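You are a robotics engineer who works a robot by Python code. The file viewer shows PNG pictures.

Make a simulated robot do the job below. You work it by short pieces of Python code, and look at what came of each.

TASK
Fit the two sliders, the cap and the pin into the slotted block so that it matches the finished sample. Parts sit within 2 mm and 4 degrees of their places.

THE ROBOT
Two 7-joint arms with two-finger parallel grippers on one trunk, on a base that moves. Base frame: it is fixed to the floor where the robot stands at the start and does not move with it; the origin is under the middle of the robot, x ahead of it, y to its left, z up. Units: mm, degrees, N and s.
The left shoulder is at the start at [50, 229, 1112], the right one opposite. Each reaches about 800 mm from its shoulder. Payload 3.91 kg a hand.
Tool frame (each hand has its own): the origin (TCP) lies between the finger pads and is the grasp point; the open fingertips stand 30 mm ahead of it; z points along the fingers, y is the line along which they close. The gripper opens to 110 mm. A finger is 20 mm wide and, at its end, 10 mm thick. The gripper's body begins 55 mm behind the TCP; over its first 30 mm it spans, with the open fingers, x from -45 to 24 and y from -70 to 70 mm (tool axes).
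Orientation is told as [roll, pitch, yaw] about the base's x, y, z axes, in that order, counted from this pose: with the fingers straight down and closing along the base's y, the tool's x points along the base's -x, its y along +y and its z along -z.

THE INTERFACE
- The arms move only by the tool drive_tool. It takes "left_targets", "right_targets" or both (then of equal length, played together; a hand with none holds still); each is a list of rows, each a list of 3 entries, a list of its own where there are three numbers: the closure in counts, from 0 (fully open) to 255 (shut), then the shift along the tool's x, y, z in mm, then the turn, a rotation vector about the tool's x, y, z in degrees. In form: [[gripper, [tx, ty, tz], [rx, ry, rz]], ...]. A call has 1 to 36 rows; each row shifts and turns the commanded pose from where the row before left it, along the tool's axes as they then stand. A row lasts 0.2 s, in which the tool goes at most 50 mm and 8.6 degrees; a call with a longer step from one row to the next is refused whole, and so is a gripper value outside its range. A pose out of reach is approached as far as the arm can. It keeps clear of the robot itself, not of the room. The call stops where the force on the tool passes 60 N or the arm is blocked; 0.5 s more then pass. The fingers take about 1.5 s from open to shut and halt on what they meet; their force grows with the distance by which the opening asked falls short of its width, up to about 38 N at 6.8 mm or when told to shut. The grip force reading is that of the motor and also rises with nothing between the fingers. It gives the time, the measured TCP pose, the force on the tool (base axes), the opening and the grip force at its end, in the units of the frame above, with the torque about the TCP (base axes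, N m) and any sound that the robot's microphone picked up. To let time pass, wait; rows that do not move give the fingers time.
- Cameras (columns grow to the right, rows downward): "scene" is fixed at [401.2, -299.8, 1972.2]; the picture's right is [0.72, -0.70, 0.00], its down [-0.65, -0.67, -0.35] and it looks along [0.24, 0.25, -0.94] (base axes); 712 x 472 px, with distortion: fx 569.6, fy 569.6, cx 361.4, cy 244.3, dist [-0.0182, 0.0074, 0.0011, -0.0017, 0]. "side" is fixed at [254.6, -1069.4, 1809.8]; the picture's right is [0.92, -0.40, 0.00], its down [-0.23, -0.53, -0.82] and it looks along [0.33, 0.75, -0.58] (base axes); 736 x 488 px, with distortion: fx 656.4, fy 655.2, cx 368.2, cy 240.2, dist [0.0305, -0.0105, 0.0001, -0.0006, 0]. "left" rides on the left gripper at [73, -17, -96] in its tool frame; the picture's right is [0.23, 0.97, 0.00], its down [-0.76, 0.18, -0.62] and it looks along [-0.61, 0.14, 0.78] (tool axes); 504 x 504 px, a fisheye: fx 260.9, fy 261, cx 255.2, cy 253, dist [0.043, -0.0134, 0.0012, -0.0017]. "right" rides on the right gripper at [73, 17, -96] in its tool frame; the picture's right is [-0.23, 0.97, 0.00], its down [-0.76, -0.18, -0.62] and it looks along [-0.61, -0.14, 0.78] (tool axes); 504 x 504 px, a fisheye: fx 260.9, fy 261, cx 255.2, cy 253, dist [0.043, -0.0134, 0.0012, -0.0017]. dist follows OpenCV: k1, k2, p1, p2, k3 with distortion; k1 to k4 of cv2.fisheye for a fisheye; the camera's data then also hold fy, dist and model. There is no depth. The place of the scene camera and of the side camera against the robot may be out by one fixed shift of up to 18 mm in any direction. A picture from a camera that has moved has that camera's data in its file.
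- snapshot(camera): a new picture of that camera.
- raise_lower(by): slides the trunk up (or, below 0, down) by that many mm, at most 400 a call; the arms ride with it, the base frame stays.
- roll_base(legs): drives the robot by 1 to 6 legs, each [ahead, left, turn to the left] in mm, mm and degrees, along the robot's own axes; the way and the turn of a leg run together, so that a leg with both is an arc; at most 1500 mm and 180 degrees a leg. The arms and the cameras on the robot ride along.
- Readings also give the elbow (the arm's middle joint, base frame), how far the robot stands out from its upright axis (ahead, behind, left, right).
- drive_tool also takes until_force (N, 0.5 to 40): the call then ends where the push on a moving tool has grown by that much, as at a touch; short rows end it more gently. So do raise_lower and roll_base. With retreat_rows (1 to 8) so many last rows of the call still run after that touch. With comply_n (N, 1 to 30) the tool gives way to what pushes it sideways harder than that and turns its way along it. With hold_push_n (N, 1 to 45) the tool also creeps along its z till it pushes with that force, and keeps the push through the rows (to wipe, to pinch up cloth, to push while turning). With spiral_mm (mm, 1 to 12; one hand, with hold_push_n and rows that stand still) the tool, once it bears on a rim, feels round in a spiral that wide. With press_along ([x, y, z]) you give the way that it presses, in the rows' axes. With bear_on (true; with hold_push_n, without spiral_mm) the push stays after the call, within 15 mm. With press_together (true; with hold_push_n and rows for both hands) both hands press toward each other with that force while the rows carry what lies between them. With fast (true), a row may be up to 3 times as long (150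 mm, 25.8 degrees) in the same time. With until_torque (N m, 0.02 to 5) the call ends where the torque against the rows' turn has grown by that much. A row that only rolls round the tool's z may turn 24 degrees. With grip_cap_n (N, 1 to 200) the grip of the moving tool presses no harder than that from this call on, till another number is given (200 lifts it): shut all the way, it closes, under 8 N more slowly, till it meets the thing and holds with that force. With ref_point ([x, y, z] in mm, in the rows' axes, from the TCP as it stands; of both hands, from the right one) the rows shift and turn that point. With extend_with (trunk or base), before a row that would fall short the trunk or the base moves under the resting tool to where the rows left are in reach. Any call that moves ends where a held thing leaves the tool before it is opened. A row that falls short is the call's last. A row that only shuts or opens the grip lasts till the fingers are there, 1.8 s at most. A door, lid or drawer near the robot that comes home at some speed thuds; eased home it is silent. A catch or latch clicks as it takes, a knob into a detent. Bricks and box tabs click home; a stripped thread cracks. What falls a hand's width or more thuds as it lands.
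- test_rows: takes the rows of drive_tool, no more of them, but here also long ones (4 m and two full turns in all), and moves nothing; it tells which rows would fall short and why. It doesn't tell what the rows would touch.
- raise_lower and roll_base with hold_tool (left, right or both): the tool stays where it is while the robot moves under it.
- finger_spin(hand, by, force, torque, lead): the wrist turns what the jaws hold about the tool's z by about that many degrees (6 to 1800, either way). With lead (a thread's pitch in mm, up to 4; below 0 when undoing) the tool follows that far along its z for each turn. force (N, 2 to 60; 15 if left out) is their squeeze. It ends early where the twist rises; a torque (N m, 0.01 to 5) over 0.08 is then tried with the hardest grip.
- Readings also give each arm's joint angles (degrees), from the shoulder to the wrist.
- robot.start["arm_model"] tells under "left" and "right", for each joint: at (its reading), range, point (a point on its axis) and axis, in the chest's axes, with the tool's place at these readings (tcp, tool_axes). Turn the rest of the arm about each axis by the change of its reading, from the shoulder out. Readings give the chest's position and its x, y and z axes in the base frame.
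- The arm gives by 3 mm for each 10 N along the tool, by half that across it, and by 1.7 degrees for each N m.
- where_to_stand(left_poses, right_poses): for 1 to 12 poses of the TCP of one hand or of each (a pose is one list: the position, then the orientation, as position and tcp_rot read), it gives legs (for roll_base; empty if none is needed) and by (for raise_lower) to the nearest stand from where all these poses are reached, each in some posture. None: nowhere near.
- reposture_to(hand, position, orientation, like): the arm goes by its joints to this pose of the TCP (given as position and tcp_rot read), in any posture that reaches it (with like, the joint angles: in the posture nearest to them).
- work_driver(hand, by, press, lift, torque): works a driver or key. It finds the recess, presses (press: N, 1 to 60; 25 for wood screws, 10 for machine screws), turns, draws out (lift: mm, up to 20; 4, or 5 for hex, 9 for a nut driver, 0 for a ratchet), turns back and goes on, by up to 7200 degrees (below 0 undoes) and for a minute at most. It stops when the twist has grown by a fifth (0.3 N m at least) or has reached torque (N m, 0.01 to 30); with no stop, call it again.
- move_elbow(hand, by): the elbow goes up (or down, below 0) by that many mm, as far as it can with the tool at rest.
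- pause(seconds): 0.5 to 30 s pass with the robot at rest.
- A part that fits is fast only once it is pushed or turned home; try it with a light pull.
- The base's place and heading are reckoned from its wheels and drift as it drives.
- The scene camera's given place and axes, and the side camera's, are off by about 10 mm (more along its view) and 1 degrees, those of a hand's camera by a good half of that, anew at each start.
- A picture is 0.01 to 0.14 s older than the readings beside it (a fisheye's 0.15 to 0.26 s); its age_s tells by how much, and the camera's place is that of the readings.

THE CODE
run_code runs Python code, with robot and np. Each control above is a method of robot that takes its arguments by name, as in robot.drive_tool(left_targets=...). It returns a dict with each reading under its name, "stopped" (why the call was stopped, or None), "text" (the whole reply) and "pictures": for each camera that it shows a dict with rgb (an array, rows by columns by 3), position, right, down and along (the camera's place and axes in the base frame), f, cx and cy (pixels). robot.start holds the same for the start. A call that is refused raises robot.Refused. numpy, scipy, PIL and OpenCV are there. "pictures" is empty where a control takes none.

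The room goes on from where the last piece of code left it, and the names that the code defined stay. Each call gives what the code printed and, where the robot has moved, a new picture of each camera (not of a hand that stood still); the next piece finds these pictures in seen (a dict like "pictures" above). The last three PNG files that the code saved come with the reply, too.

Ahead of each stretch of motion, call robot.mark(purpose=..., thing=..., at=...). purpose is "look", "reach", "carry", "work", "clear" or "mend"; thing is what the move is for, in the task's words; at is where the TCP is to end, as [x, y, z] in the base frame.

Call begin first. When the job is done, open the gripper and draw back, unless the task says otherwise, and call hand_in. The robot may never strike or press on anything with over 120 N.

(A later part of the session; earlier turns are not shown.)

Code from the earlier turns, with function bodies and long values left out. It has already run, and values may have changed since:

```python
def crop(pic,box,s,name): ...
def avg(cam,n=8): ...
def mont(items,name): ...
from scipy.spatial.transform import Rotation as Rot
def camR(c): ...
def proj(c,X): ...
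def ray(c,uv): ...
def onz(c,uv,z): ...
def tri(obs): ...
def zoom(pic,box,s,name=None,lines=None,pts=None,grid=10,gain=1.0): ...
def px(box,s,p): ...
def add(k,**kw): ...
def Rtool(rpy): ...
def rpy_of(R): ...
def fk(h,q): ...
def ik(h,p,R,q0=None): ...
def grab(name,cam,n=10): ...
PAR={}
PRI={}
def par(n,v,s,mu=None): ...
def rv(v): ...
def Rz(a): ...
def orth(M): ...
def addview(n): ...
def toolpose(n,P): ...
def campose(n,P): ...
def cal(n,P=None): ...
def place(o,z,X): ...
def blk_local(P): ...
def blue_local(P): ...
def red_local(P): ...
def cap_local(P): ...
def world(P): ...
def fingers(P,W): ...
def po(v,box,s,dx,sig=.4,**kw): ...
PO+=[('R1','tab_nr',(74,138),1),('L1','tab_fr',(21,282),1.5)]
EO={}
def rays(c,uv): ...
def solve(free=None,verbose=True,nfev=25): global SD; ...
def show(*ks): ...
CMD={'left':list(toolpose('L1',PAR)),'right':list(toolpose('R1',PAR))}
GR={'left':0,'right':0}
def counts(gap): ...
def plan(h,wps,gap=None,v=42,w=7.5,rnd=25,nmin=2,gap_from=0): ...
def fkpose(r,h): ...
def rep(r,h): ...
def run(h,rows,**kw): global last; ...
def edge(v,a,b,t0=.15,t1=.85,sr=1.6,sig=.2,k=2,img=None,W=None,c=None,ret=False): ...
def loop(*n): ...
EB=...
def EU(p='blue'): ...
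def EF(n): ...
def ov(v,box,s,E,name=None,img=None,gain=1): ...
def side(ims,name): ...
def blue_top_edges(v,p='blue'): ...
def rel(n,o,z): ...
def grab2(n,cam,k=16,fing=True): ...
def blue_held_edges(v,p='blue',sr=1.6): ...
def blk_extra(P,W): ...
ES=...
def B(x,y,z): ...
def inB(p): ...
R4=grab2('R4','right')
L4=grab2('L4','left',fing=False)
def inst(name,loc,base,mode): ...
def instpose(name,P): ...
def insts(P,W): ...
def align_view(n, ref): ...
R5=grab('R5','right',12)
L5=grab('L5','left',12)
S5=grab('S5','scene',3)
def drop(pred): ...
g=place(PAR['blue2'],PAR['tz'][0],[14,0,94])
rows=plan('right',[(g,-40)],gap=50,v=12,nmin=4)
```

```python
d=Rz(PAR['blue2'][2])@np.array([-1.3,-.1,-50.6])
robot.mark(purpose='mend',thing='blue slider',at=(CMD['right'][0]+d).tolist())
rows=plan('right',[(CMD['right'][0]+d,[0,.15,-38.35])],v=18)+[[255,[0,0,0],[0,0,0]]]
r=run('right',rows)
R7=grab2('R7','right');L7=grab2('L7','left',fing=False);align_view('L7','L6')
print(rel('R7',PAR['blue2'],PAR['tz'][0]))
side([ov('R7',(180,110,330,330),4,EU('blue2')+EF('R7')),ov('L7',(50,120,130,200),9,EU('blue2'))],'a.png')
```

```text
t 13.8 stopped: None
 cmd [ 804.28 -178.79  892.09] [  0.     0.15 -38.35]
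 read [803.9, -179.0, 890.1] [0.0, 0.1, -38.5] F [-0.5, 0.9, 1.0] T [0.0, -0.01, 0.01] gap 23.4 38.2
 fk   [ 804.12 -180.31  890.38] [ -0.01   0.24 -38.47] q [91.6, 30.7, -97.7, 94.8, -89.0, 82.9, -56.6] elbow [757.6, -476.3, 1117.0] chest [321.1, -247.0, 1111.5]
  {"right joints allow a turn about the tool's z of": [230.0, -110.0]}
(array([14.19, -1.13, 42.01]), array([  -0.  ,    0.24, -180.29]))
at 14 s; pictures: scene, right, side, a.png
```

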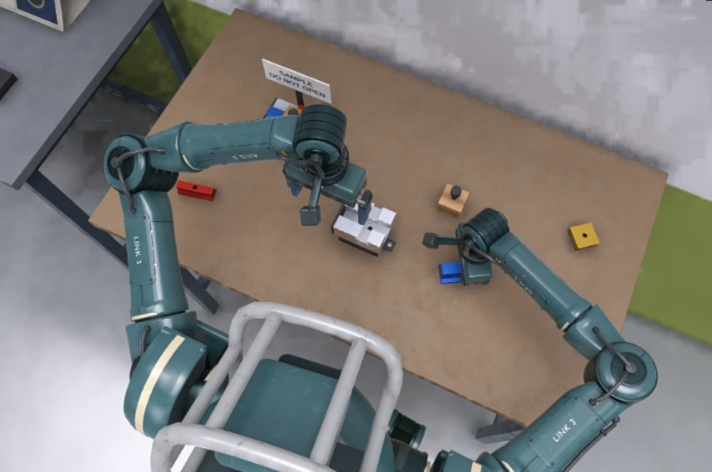

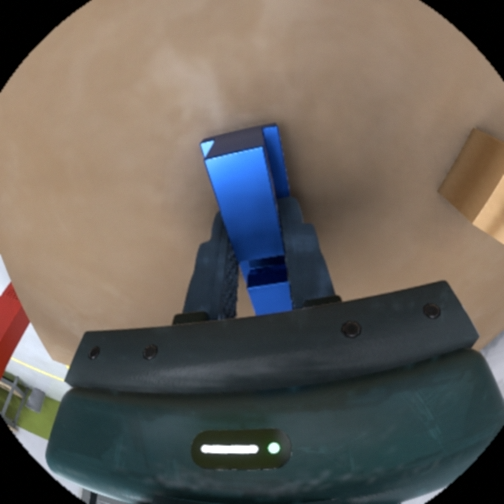

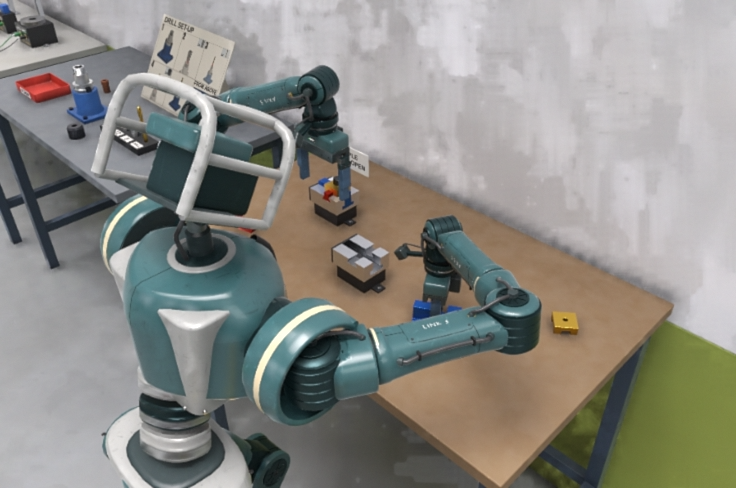

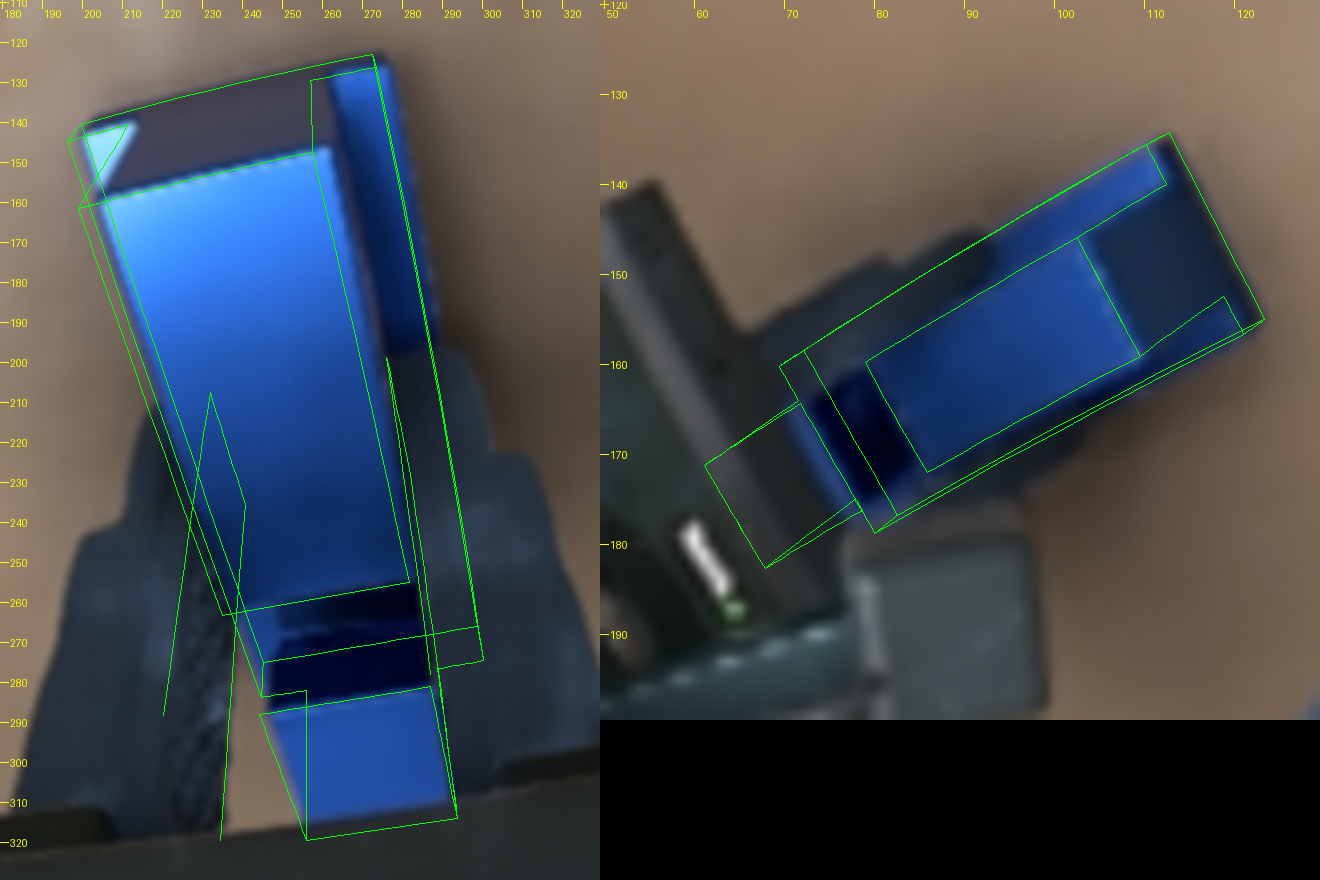

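```python
o=PAR['blue2'].copy();o[:2]+=(Rz(o[2])@[.3,-1.5,0])[:2];o[2]-=.3;par('blue3',o,[1,1,1]);inst('blue3',blue_local,'blue','table')
def blue_deep_edges(v,p,sr=1.6,foot=True):
    kw=dict(sr=sr,W=world(PAR),c=cal(v))
    for a,b in(('t_near_l','t_near_r'),('t_n2_l','t_n2_r')):edge(v,f'{p}_{a}',f'{p}_{b}',.15,.85,**kw)
    edge(v,f'{p}_t_n1_l',f'{p}_t_n1_r',.15,.7,**kw);edge(v,f'{p}_t_near_l',f'{p}_t_n1_l',.05,.9,k=3,**kw);edge(v,f'{p}_t_near_r',f'{p}_t_n1_r',.1,.85,k=3,**kw);edge(v,f'{p}_t_n2_r',f'{p}_t_far_r',.15,.7,**kw);edge(v,f'{p}_t_n2_l',f'{p}_t_far_l',.15,.7,**kw)
    if foot:
        edge(v,f'{p}_f_near_l',f'{p}_f_far_l',.05,.35,**kw);edge(v,f'{p}_f_near_r',f'{p}_f_far_r',.015,.06,k=1,**kw)
        for a,b in(('b_near_l','b_near_r'),('f_near_l','s_near_l'),('f_near_r','s_near_r')):edge(v,f'{p}_{a}',f'{p}_{b}',.25,.8,k=1 if a[0]=='f' else 2,**kw)
blue_deep_edges('R7','blue3',2.2);solve(['v_R7','blue3'],False);blue_deep_edges('R7','blue3');solve(verbose=False);show('blued','m_right')
e,a=rel('R7',PAR['blue3'],PAR['tz'][0]);print(e,a)
pt,Rt=toolpose('R7',PAR);off=pt-CMD['right'][0];print('off',off)
yaw=rpy_of(CMD['right'][1])[2]+PAR['blk'][2]+90-PAR['blue3'][2]
zt=-31.8+.4+e[2];tg=B(-e[1],-38.1-15-(61.6-e[0]),zt)-off;p0=CMD['right'][0]
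print(inB(p0),inB(tg),yaw)
rows=plan('right',[(p0+[0,0,38],-38.35),(B(0,-125,zt)-off,yaw),(tg,yaw)],rnd=25,v=30,w=6.5)
print(len(rows),robot.test_rows(right_targets=rows)['text'])
robot.mark(purpose='carry',thing='blue slider',at=tg.tolist())
r=run('right',rows)
R8=grab2('R8','right');L8=grab2('L8','left',fing=False);align_view('L8','L6');D8=grab('D8','side',3);S8=grab('S8','scene',3)
par('blue8',[*e,0,0,0],[1,.5,1,.5,1,.5]);inst('blue8',blue_local,'blue','R8')
print(inB(toolpose('R8',PAR)[0]))
ov('R8',(110,0,370,200),5,EU('blue8')+EB+ES,'a.png');ov('R8',(110,0,370,200),5,[],'b.png')
```

```text
no edge R7 blue3_t_n2_l blue3_t_far_l
no edge R7 blue3_t_n2_l blue3_t_far_l
blued [61.55 37.48 11.44 19.56  8.95 41.6   9.08 19.64] +- [0.19 0.15 0.04 0.07 0.05 0.33 0.33 1.06]
m_right [ 1.43 -1.7   0.73  0.14 -0.3   0.46] +- [0.33 0.23 0.65 0.19 0.2  0.08]
[13.87  0.15 42.39] [  -0.09    0.18 -179.7 ]
off [-0.17  0.4  -1.95]
[   9.33 -205.67  -34.91] [  -0.14 -101.27   12.94] -68.2669769787573
8 every row is in reach
t 15.8 stopped: None
 cmd [757.69 -84.89 939.94] [  0.     0.   -68.27]
 read [757.4, -87.4, 941.2] [-0.1, -0.2, -68.3] F [1.2, 0.4, -2.9] T [0.01, 0.0, -0.03] gap 23.4 38.2
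 fk   [757.32 -87.01 939.78] [ -0.08  -0.23 -68.23] q [96.8, 14.1, -95.5, 86.7, -83.2, 86.8, -18.7] elbow [754.4, -384.3, 1146.1] chest [321.3, -246.8, 1111.2]
  {"right joints allow a turn about the tool's z of": [190.0, -150.0]}
[  -0.49 -102.49   13.17]
at 16 s; pictures: scene, right, side, a.png, b.png
```

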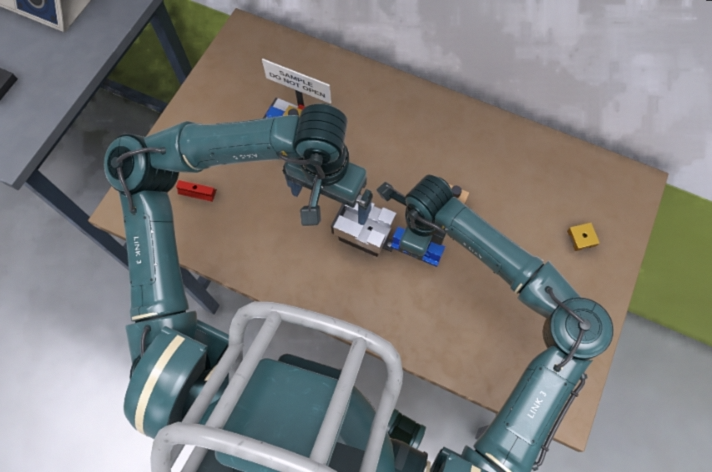

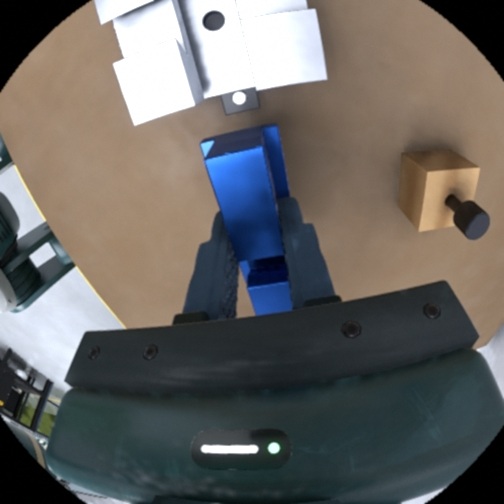

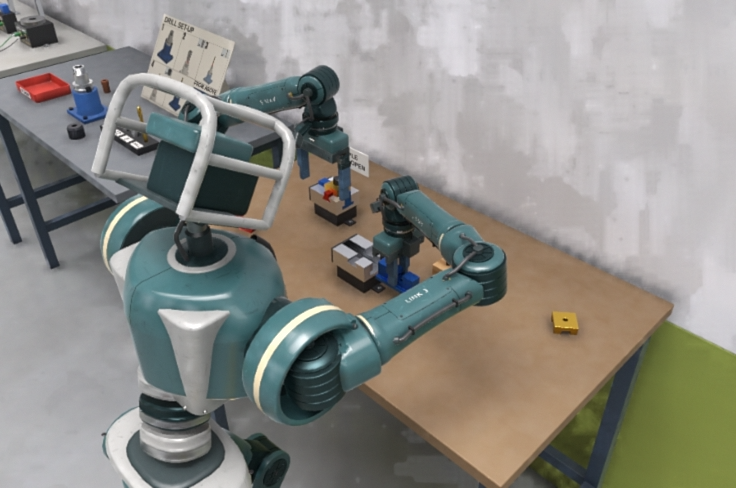

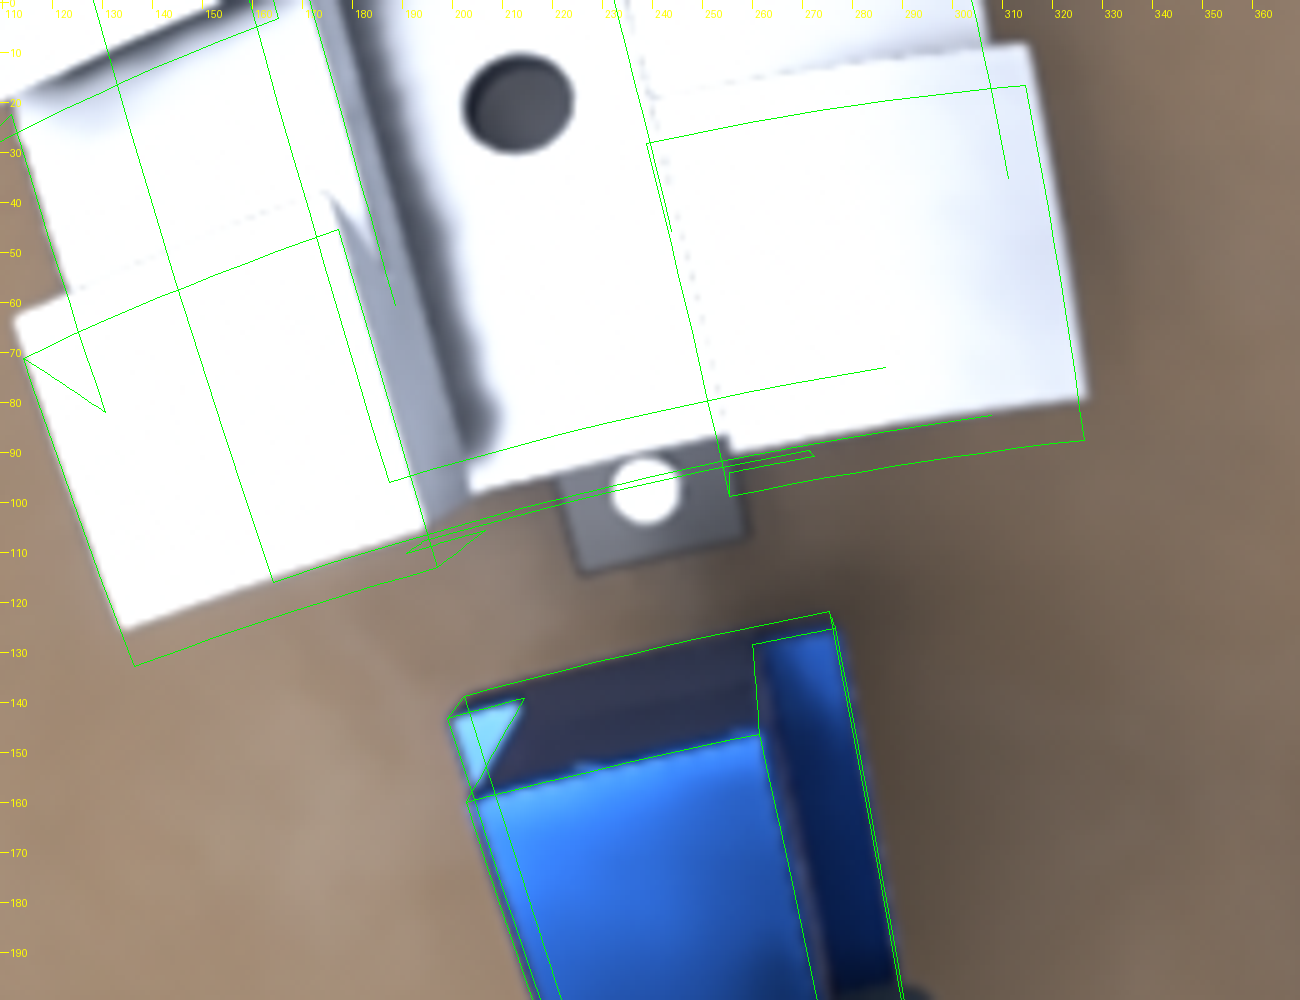

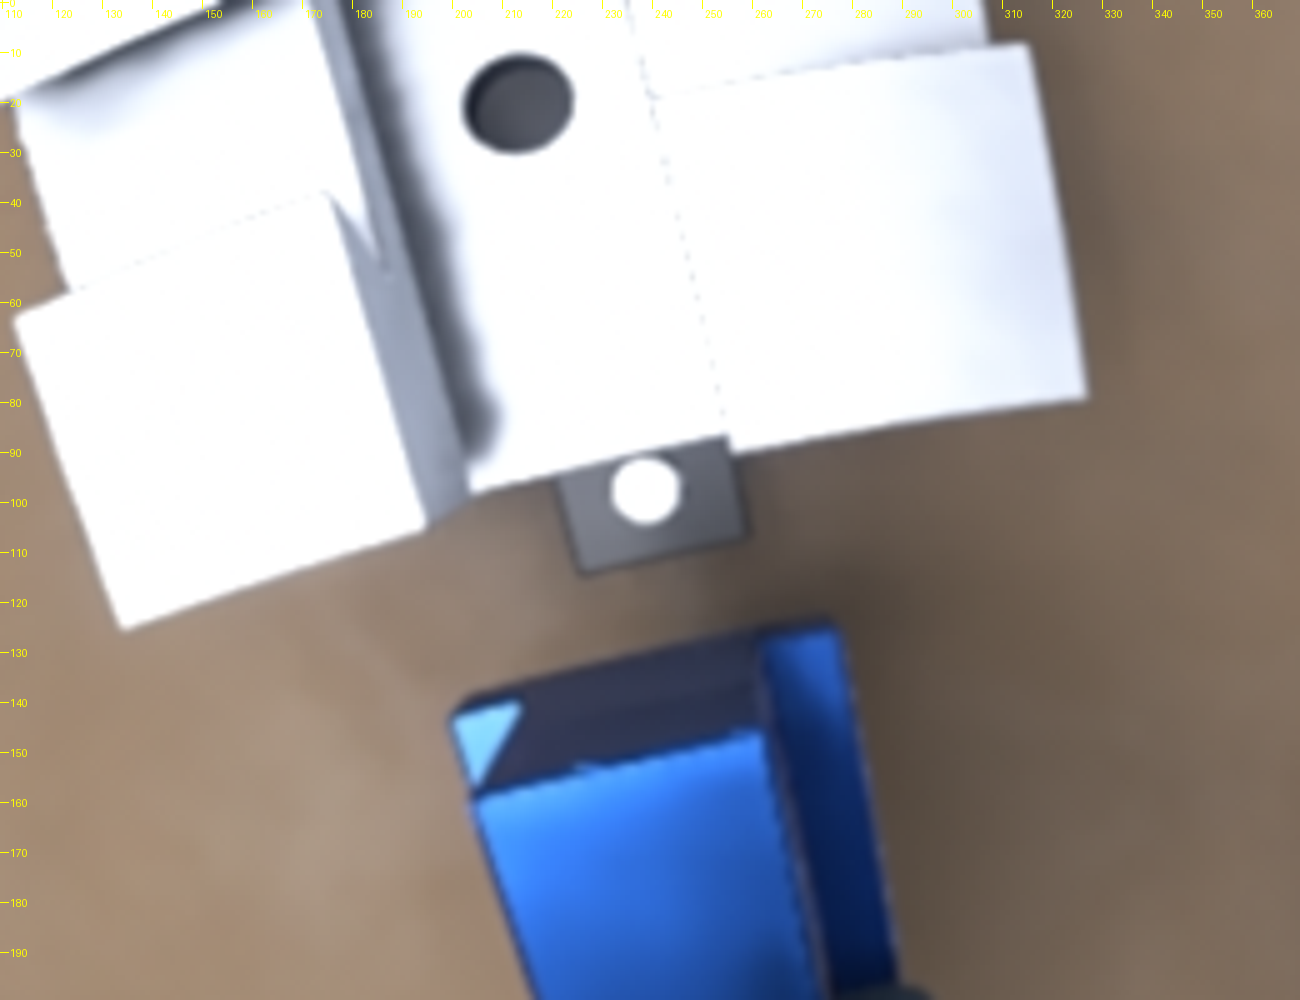

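```python
for k in PRI:
    if k.startswith('v_') and k!='v_R4':PRI[k]=(PRI[k][0],np.array([1.3,1.3,1.0,.2,.2,.25]))
po('R8',(110,0,370,200),5,0,sig=.6,blk_near_open=(121,631),blk_near_g2=(12,317),blk_ni_open=(428,526),blk_ni_g2=(330,191),blk_fi_open=(733,455),blk_far_open=(1089,398),blk_far_g2=(1028,44),blk_fi_g2=(650,98),blk_hole=(518,104),blk_screw=(646,490))
solve(['v_R8'],False)
for a,b in EB:
    if '_n' in a or 'stop' in a+b:edge('L8',a,b,.2,.8,sr=1.5,sig=.25)
blue_deep_edges('R8','blue8',2);solve(['v_R8','v_L8','blue8'],False)
side([ov('L8',(100,130,270,230),8,EU('blue8')+EB)],'a.png');side([ov('L8',(100,130,270,230),8,[])],'b.png')
side([ov('D8',(350,235,425,300),10,EU('blue8')+EB),ov('S8',(370,205,450,275),10,EU('blue8')+EB)],'c.png')
```

```text
at 16 s; pictures: a.png, b.png, c.png
```

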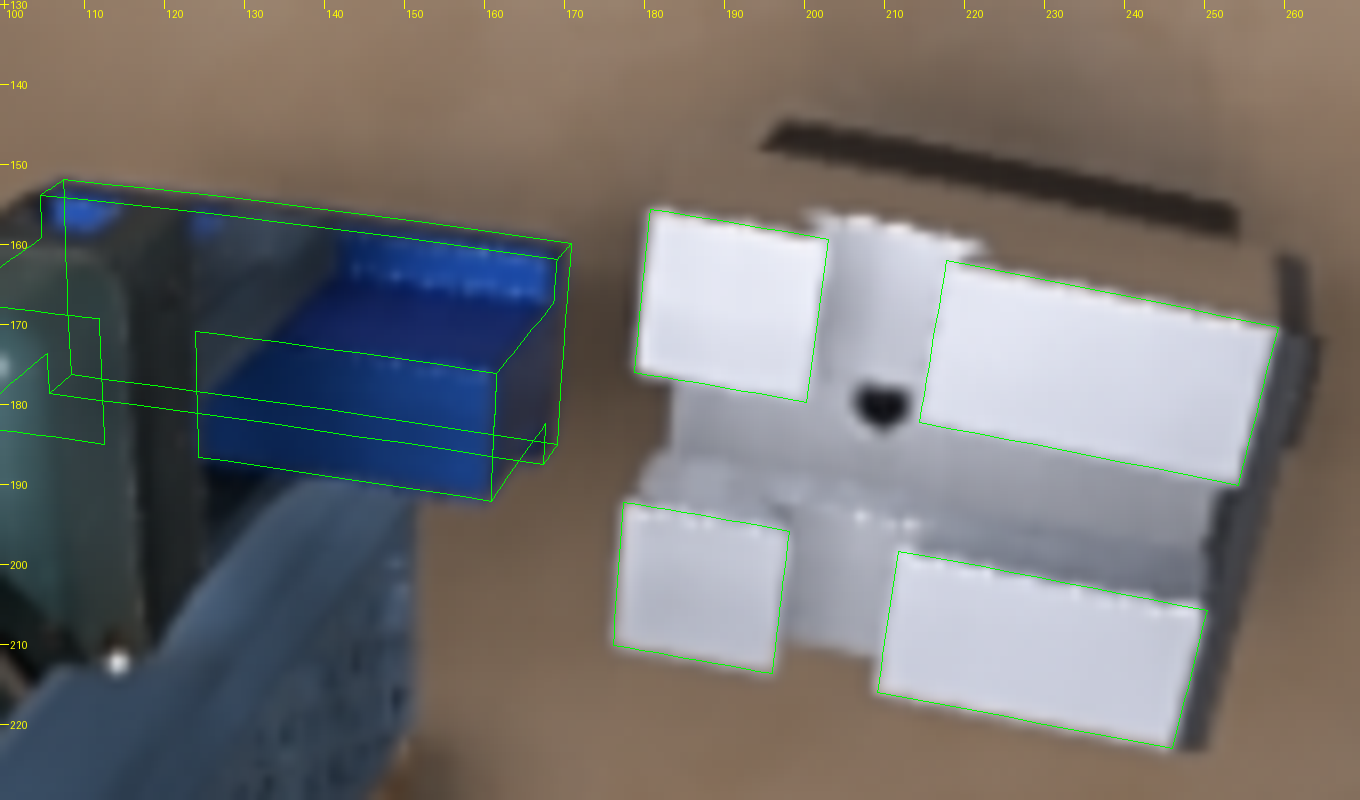

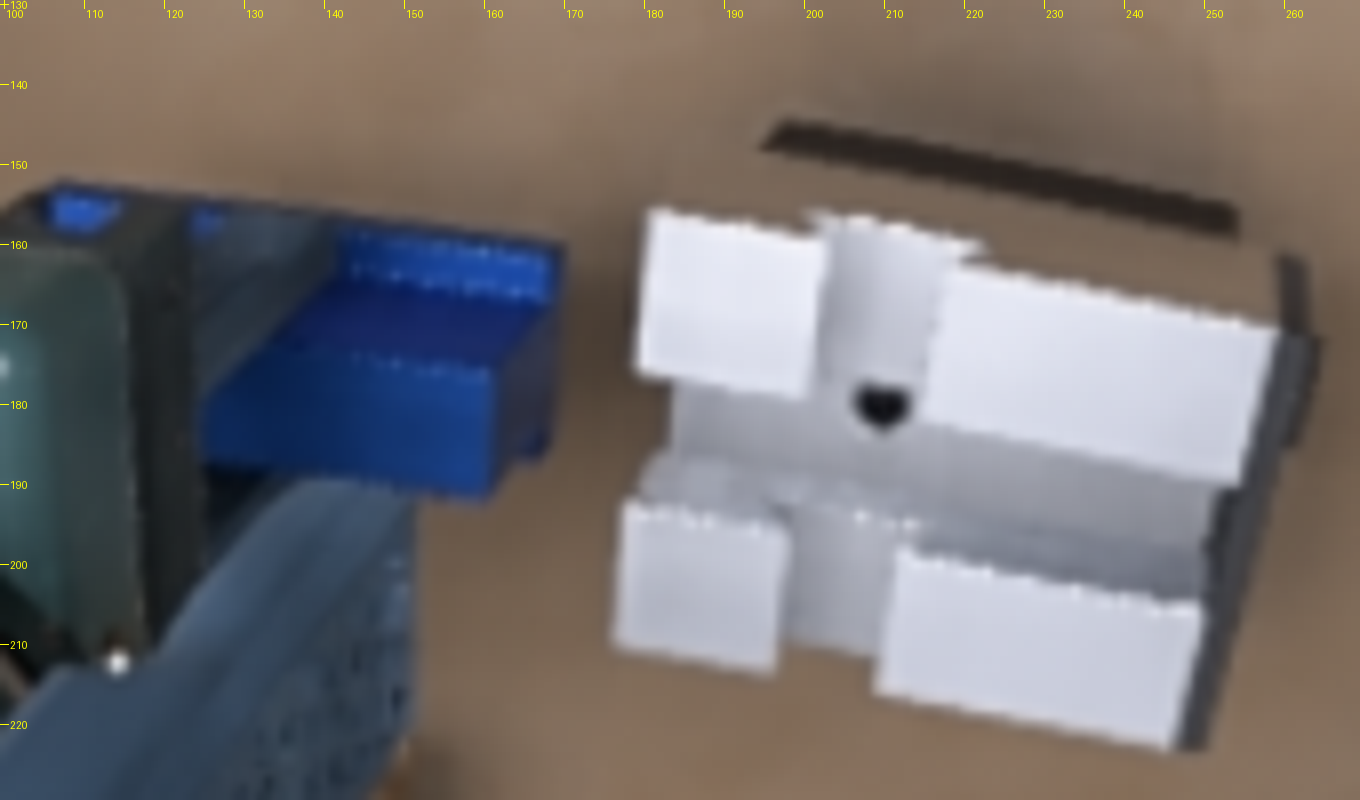

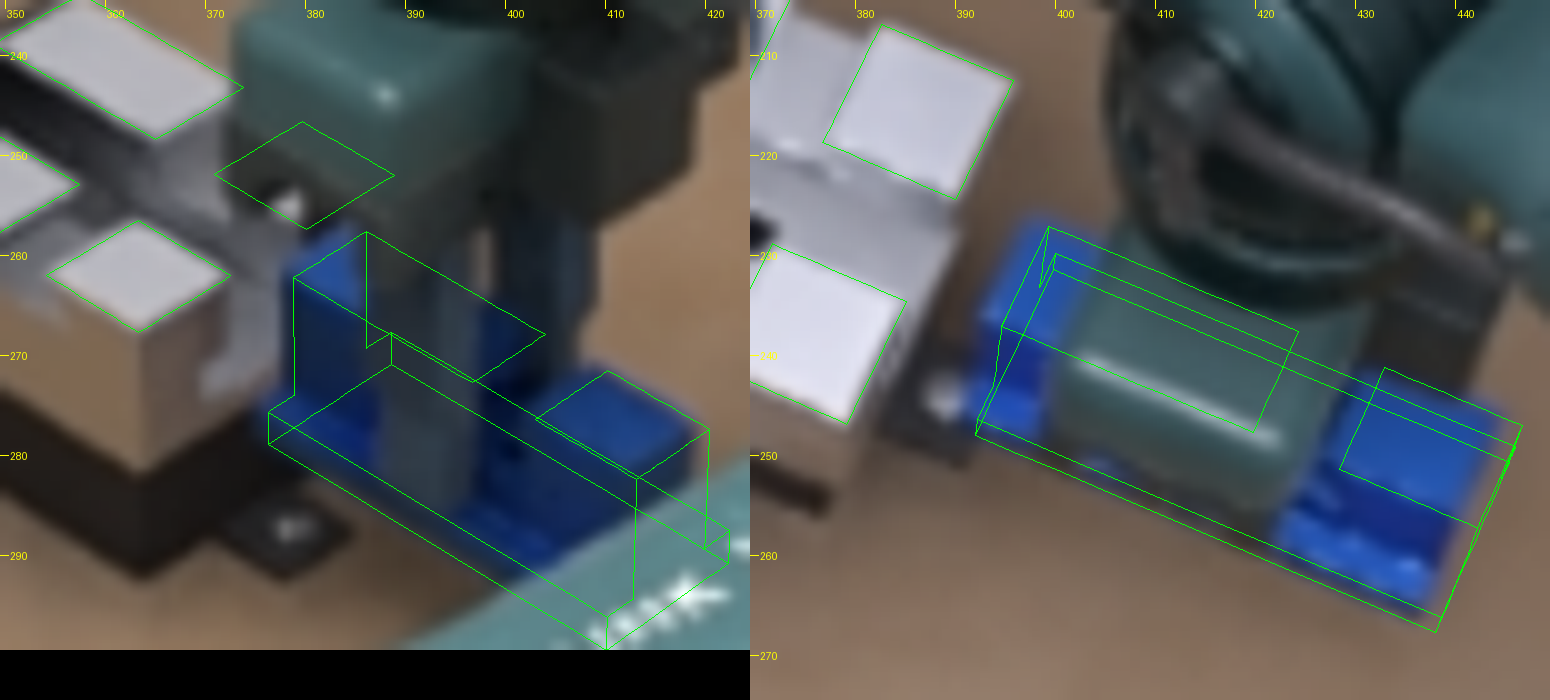

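```python
for n in('R2','R6'):PRI['v_'+n]=(PRI['v_'+n][0],np.array([2,2,3,.25,.25,.6]))
PRI['v_R8']=(PRI['v_R8'][0],np.array([3,4,1,.25,.25,.6]))
drop(lambda v,k:v=='L1' and k.startswith('R2_'))
def blk_close_edges(v,sr=1.6):
    kw=dict(sr=sr,W=world(PAR),c=cal(v),sig=.3)
    for a,b in(('blk_near_open','blk_ni_open'),('blk_fi_open','blk_far_open'),('blk_near_open','blk_near_g2'),('blk_far_open','blk_far_g2'),('blk_ni_open','blk_ni_g2')):edge(v,a,b,**kw)
    edge(v,'blk_near_g2','blk_ni_g2',.03,.12,k=1,**kw);edge(v,'blk_far_g2','blk_fi_g2',.02,.07,k=1,**kw);edge(v,'gr_n1','gr_n2',.3,.6,k=1,**kw)
blk_close_edges('R8');edge('R8','sl_bn','sl_bf',.2,.35,k=1,sig=.3)
solve();
def relB(name,P=None):
    P=P or PAR;p,R=instpose(name,P);Rb_=Rz(P['blk'][2]);return Rb_.T@(p-place(P['blk'],P['tz'][0]+P['blkd'][5],[0,0,0])),Rb_.T@R
def rep_blue(name):
    p,R=relB(name);L,Ls=PAR['blued'][:2];print('nose sole',p+R@[L,0,0],'nose at 32',p+R@[L,0,32],'tail sole',p+R@[-Ls,0,0],'angles',Rot.from_matrix(Rz(-90)@R).as_euler('xyz',degrees=True))
show('blkd','blued','blue8','tz','v_R8','v_R2','v_R6','v_R3','v_R7');rep_blue('blue8')
```

```text
D0 pts rms 0.22 []
D0 edges rms 0.16 []
D1 pts rms 0.37 []
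L0 pts rms 0.28 []
L0 edges rms 0.07 []
L1 pts rms 0.36 []
L1 edges rms 0.13 []
L4 edges rms 0.12 []
L6 edges rms 0.10 []
L8 edges rms 0.11 []
R0 pts rms 0.21 []
R1 pts rms 0.30 []
R1 edges rms 0.21 [('sl_bn', 'sl_bf', [0.6])]
R2 pts rms 0.27 []
R2 edges rms 0.19 []
R3 edges rms 0.18 []
R4 pts rms 0.22 []
R4 edges rms 0.08 []
R6 pts rms 0.38 []
R6 edges rms 0.20 []
R7 edges rms 0.26 [('blue3_t_near_r', 'blue3_t_n1_r', [-0.7, 0.1, 0.1])]
R8 pts rms 0.39 []
R8 edges rms 0.33 [('blue8_t_near_r', 'blue8_t_n1_r', [0.2, -1.4, -0.0]), ('blue8_t_n2_l', 'blue8_t_far_l', [0.8])]
S0 pts rms 0.22 []
S0 edges rms 0.12 []
S1 pts rms 0.27 []
blkd [40.04 38.12 62.14 12.01  9.39 79.16 31.88 12.1 ] +- [0.11 0.11 0.16 0.06 0.05 0.38 0.6  0.27]
blued [61.48 37.4  11.38 19.49  8.95 41.5   9.01 19.56] +- [0.23 0.17 0.05 0.07 0.05 0.33 0.3  1.07]
blue8 [14.   -0.12 42.47 -0.31  0.04 -0.36] +- [0.33 0.1  0.6  0.17 0.15 0.13]
tz [848.15] +- [0.83]
v_R8 [-0.09 -4.49  0.25  0.06 -0.01  0.09] +- [0.66 0.65 0.56 0.19 0.19 0.16]
v_R2 [-0.28 -0.62  0.6   0.13  0.12 -0.1 ] +- [0.76 0.76 0.55 0.12 0.15 0.14]
v_R6 [-2.04  0.89  1.23  0.1  -0.08 -0.1 ] +- [0.82 0.82 0.55 0.14 0.15 0.25]
v_R3 [-2.06 -0.13  0.68 -0.05 -0.05  0.02] +- [0.75 0.76 0.53 0.13 0.13 0.15]
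v_R7 [ 0.02 -0.33  0.5  -0.22  0.02  0.02] +- [0.81 0.81 0.55 0.13 0.13 0.24]
nose sole [ -1.05 -58.39 -30.61] nose at 32 [ -1.24 -58.25   1.39] tail sole [  -0.63 -157.27  -30.17] angles [-0.35  0.26  0.24]
at 16 s; pictures: none, as the robot has not moved
```

```python
def still(h,n=1):return [[GR[h],[0,0,0],[0,0,0]] for i in range(n)]
def shiftB(h,d,drpy=(0,0,0),**kw):
    return plan(h,[(CMD[h][0]+Rz(PAR['blk'][2])@np.array(d,float),rpy_of(CMD[h][1])+drpy)],**kw)
robot.mark(purpose='carry',thing='blue slider',at=B(0,-51,11).tolist())
r=run('right',shiftB('right',[.8,11.5,-.6],(0,0,-.2),v=8)+still('right',2))
R9=grab2('R9','right');L9=grab2('L9','left',fing=False);align_view('L9','L8');D9=grab('D9','side',3);S9=grab('S9','scene',3)
par('blue9',PAR['blue8'],[.5,.3,.5,.3,.3,.3]);inst('blue9',blue_local,'blue','R9')
rep_blue('blue9')
ov('R9',(90,0,350,200),5,EU('blue9')+EB,'a.png')
```

```text
t 17.0 stopped: None
 cmd [754.27 -73.88 939.34] [  0.     0.   -68.47]
 read [753.7, -75.2, 938.6] [0.0, -0.1, -68.0] F [-0.2, 0.4, -3.7] T [0.01, 0.01, 0.01] gap 23.4 38.1
 fk   [753.98 -75.55 938.4 ] [ -0.05  -0.12 -68.11] q [96.5, 12.0, -95.4, 84.8, -83.3, 86.7, -18.6] elbow [754.3, -376.0, 1143.6] chest [321.3, -246.9, 1111.2]
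  {'left_mean force': [0.42, -0.19, -0.47], 'right_mean force': [0.06, 0.15, -2.44], "right joints allow a turn about the tool's z of": [190.0, -150.0]}
nose sole [  0.35 -42.81 -31.57] nose at 32 [  0.12 -42.66   0.43] tail sole [   0.73 -141.69  -31.11] angles [-0.42  0.27  0.22]
at 17 s; pictures: scene, right, side, a.png
```

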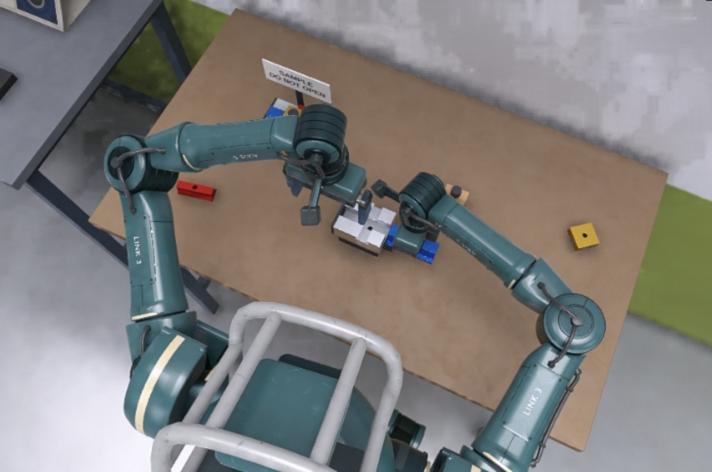

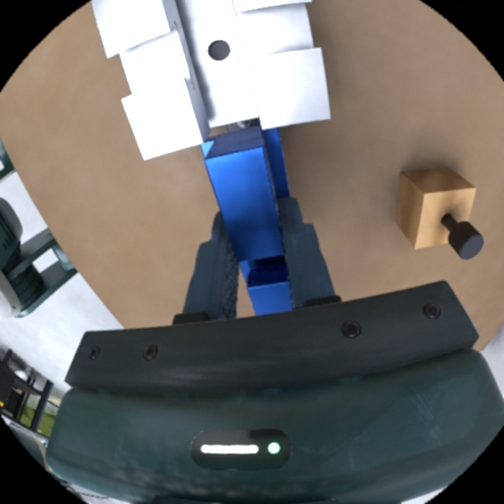

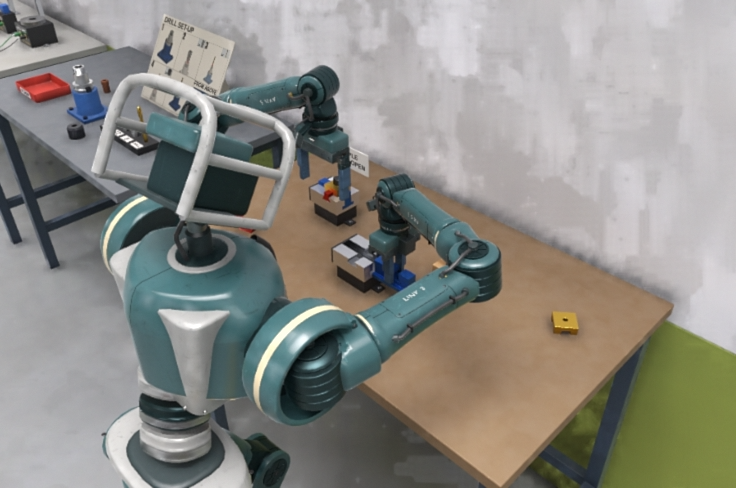

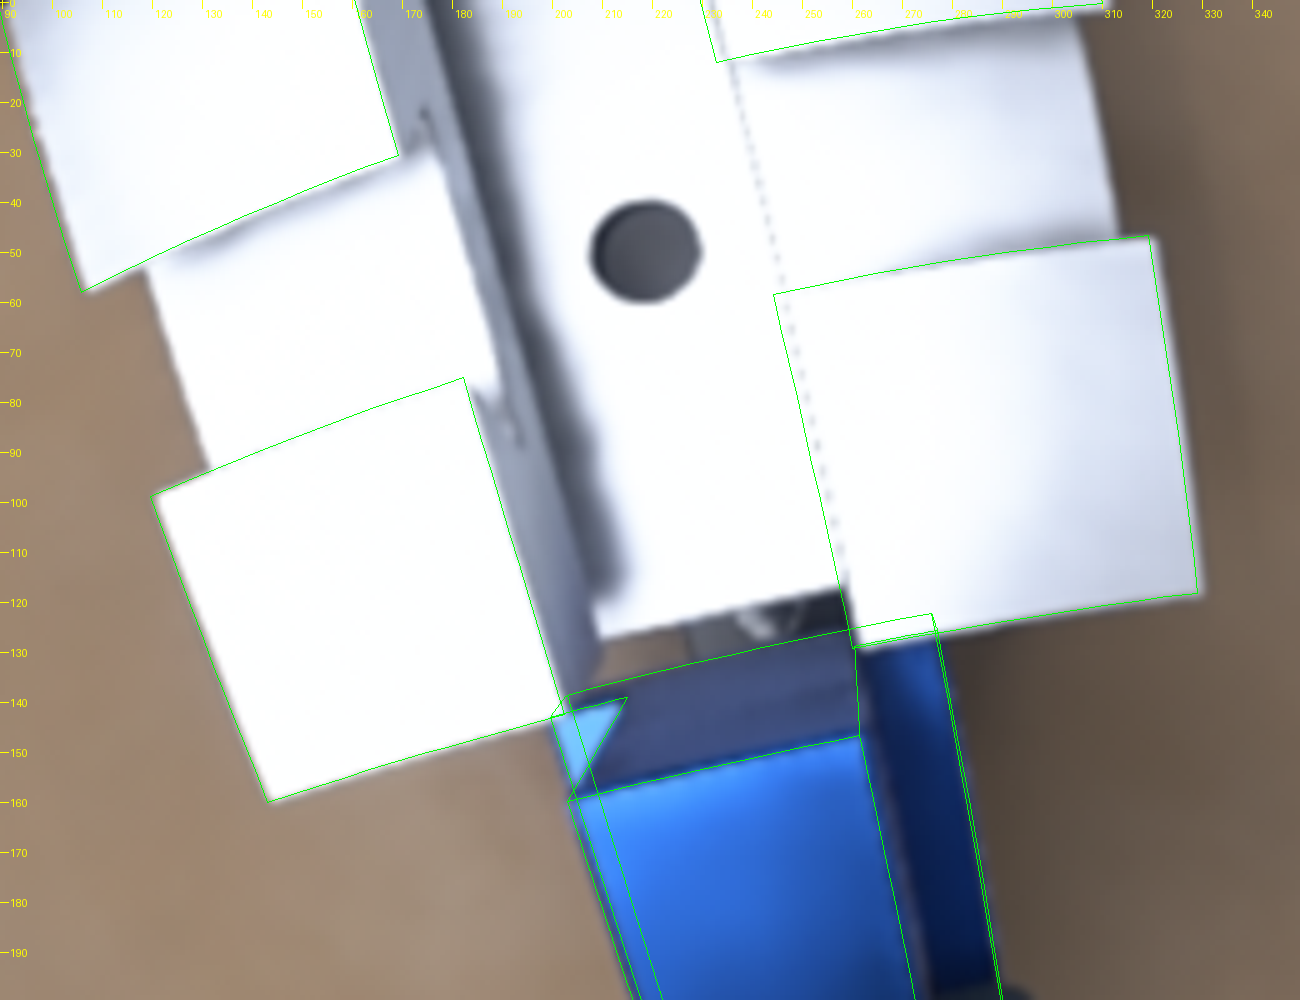

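```python
blk_close_edges('R9',2.5);solve(['v_R9'],False);blk_close_edges('R9')
edge('R9','sl_bn','sl_bf',.25,.7,sig=.3);edge('R9','gr_f1','gr_f2',.3,.7,sig=.3);edge('R9','blk_near_g1','blk_near_stop',.05,.4,sig=.3);edge('R9','blk_ni_g1','blk_ni_stop',.05,.25,k=1,sig=.3);edge('R9','blk_near_g1','blk_ni_g1',.03,.15,k=1,sig=.3)
blue_deep_edges('R9','blue9',foot=False);edge('R9','blue9_f_near_l','blue9_f_far_l',.05,.35);edge('R9','blue9_f_near_r','blue9_f_far_r',.02,.06,k=1);edge('R9','blue9_b_near_l','blue9_b_near_r',.7,.85,k=1);edge('R9','blue9_s_near_r','blue9_t_near_r',.2,.7,k=1)
for a,b in EB:
    if '_n' in a or 'stop' in a+b:edge('L9',a,b,.2,.8,sr=1.5,sig=.25)
solve(['v_R9','v_L9','blue9'],False)
for v,lst in(('L9',[('t_near_l','t_near_r',.15,.85),('b_near_r','b_far_r',.05,.9),('t_near_l','t_n1_l',.05,.2)]),('S9',[('b_near_r','b_far_r',.1,.9),('t_far_l','t_far_r',.2,.8),('t_far_r','t_n2_r',.2,.8),('t_far_l','t_n2_l',.1,.5)]),('D9',[('b_near_r','b_far_r',.45,.75),('t_far_l','t_n2_l',.2,.7),('t_far_r','t_n2_r',.2,.8)])):
    for a,b,t0,t1 in lst:edge(v,'blue9_'+a,'blue9_'+b,t0,t1,sig=.25)
solve();show('blkd','blued','blue9','tz','v_R9');rep_blue('blue9');rep_blue('blue8');print(toolpose('R9',PAR)[0],toolpose('R7',PAR)[0])
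side([ov('D9',(350,235,425,300),10,EU('blue9')+EB),ov('S9',(370,205,450,275),10,EU('blue9')+EB)],'c.png')
print(robot.test_rows(right_targets=shiftB('right',[0,38,0],v=5))['text'])
```

```text
D0 pts rms 0.22 []
D0 edges rms 0.16 []
D1 pts rms 0.38 []
D9 edges rms 0.13 []
L0 pts rms 0.28 []
L0 edges rms 0.07 []
L1 pts rms 0.36 []
L1 edges rms 0.13 []
L4 edges rms 0.12 []
L6 edges rms 0.10 []
L8 edges rms 0.11 []
L9 edges rms 0.10 []
R0 pts rms 0.22 []
R1 pts rms 0.30 []
R1 edges rms 0.21 [('sl_bn', 'sl_bf', [0.6])]
R2 pts rms 0.28 []
R2 edges rms 0.21 []
R3 edges rms 0.17 []
R4 pts rms 0.22 []
R4 edges rms 0.08 []
R6 pts rms 0.38 []
R6 edges rms 0.23 []
R7 edges rms 0.26 [('blue3_t_near_r', 'blue3_t_n1_r', [-0.6, 0.2, 0.2]), ('blue3_f_near_l', 'blue3_f_far_l', [0.2, -0.6])]
R8 pts rms 0.34 []
R8 edges rms 0.30 [('blue8_t_near_r', 'blue8_t_n1_r', [0.3, -1.3, 0.1]), ('blue8_t_n2_l', 'blue8_t_far_l', [0.7])]
R9 edges rms 0.34 [('blue9_t_near_l', 'blue9_t_n1_l', [0.5, -1.0, -0.1]), ('blue9_t_near_r', 'blue9_t_n1_r', [-1.1, 0.1]), ('blue9_t_n2_l', 'blue9_t_far_l', [0.5, 0.8])]
S0 pts rms 0.22 []
S0 edges rms 0.12 []
S1 pts rms 0.26 []
S9 edges rms 0.27 []
blkd [40.08 38.12 62.17 12.07  9.36 79.12 31.97 12.06] +- [0.09 0.09 0.14 0.05 0.05 0.35 0.5  0.21]
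blued [61.57 37.48 11.34 19.44  8.98 41.27  8.91 19.4 ] +- [0.17 0.14 0.04 0.06 0.04 0.26 0.28 1.06]
blue9 [14.12 -0.14 42.45 -0.15 -0.06 -0.6 ] +- [0.23 0.09 0.37 0.15 0.14 0.12]
tz [848.17] +- [0.61]
v_R9 [-0.17 -0.75  0.27 -0.01  0.05  0.02] +- [0.44 0.44 0.41 0.09 0.09 0.08]
nose sole [  0.04 -42.61 -31.33] nose at 32 [ -0.08 -42.53   0.67] tail sole [   0.04 -141.67  -31.08] angles [-0.21  0.15 -0.  ]
nose sole [ -1.01 -58.33 -30.21] nose at 32 [ -1.22 -58.22   1.79] tail sole [  -0.68 -157.39  -29.86] angles [-0.38  0.2   0.19]
[753.55 -74.33 938.53] [ 804.16 -178.27  890.3 ]
every row is in reach
at 17 s; pictures: scene, side, c.png
```

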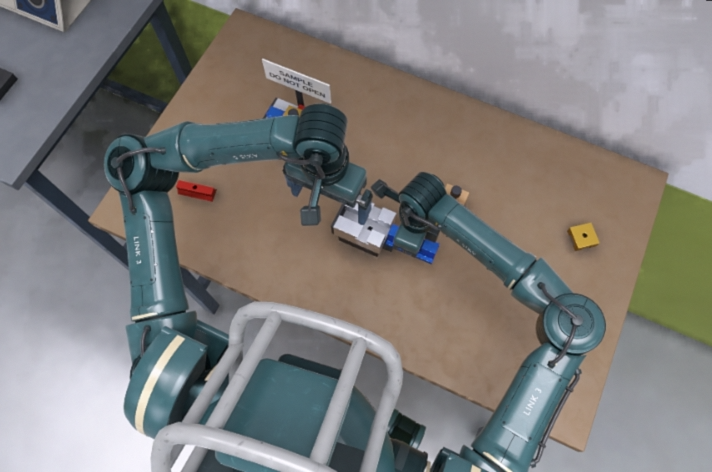

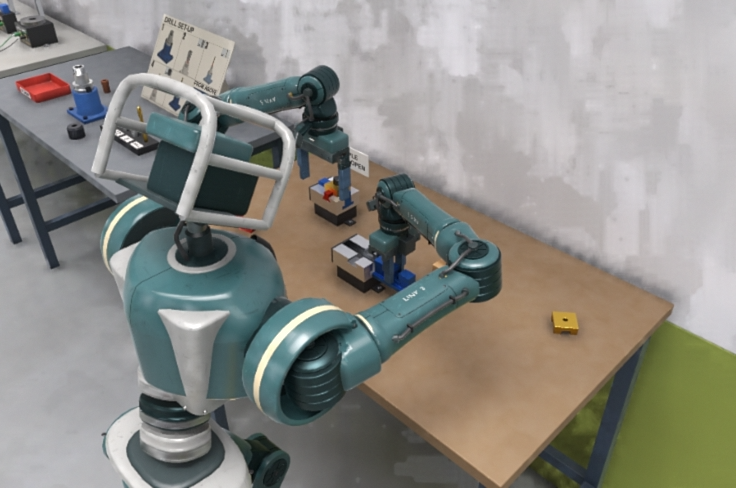

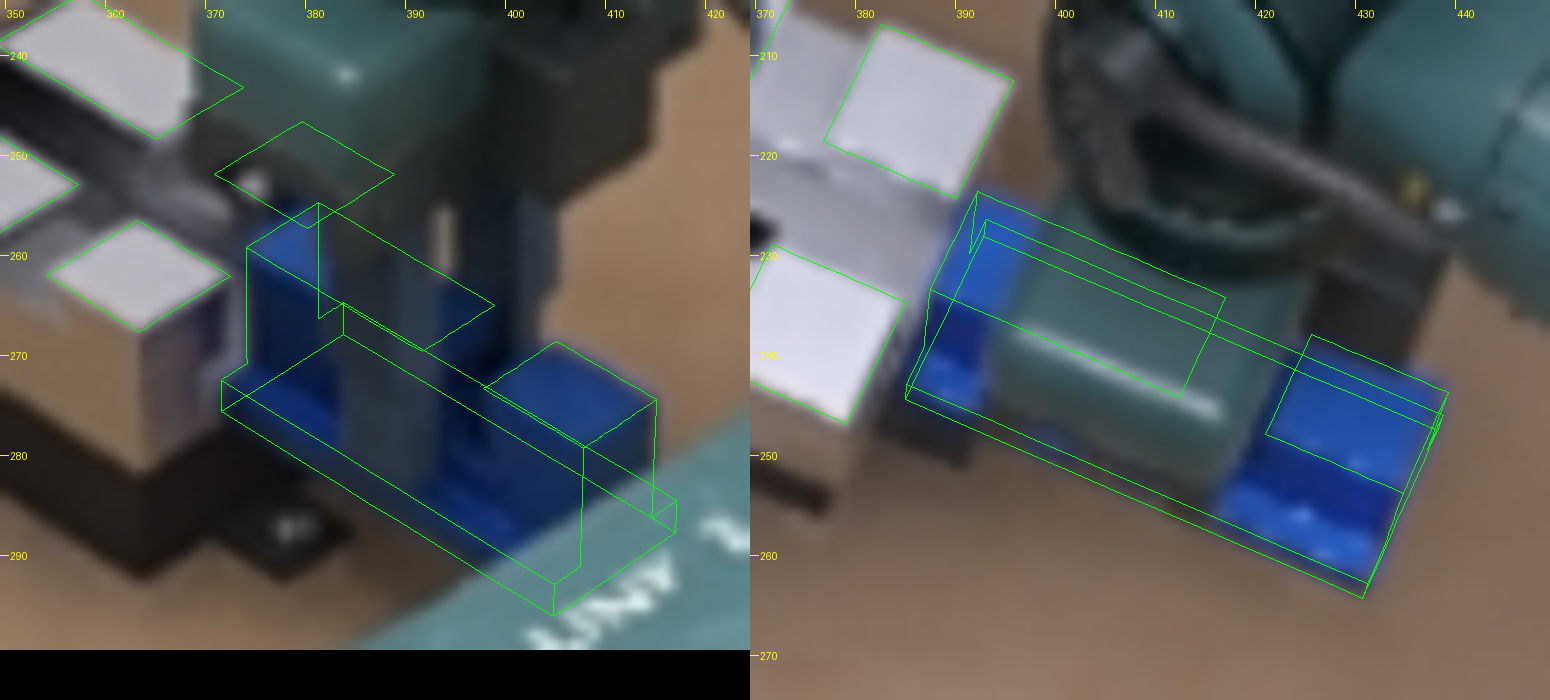

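```python
robot.mark(purpose='work',thing='blue slider',at=B(0,-50,11).tolist())
def lineB(h,steps):
    R=CMD[h][1].T@Rz(PAR['blk'][2]);return [[GR[h],(R@np.array(s,float)).tolist(),[0,0,0]] for s in steps]
r=run('right',lineB('right',[[0,s,0] for s in(2,2,2,2,3,4,5,5,5,5,3,1.5)])+still('right',2),until_force=6)
print(inB(r['right_position']))
```

```text
t 20.0 stopped: None
 cmd [739.97 -37.05 939.34] [  0.     0.   -68.47]
 read [738.3, -36.4, 939.6] [0.0, -0.1, -68.0] F [-0.3, 0.6, -2.0] T [0.0, 0.0, 0.01] gap 23.4 38.3
 fk   [739.46 -37.88 939.04] [  0.01  -0.13 -68.06] q [96.2, 4.8, -95.0, 78.3, -83.1, 87.0, -17.9] elbow [740.6, -338.3, 1142.9] chest [321.3, -246.9, 1111.2]
  {'left_mean force': [0.05, -0.01, -0.04], 'right_mean force': [0.32, 0.12, -2.72], "right joints allow a turn about the tool's z of": [190.0, -150.0]}
[ -0.47 -49.07  12.31]
at 20 s; pictures: scene, right, side
```

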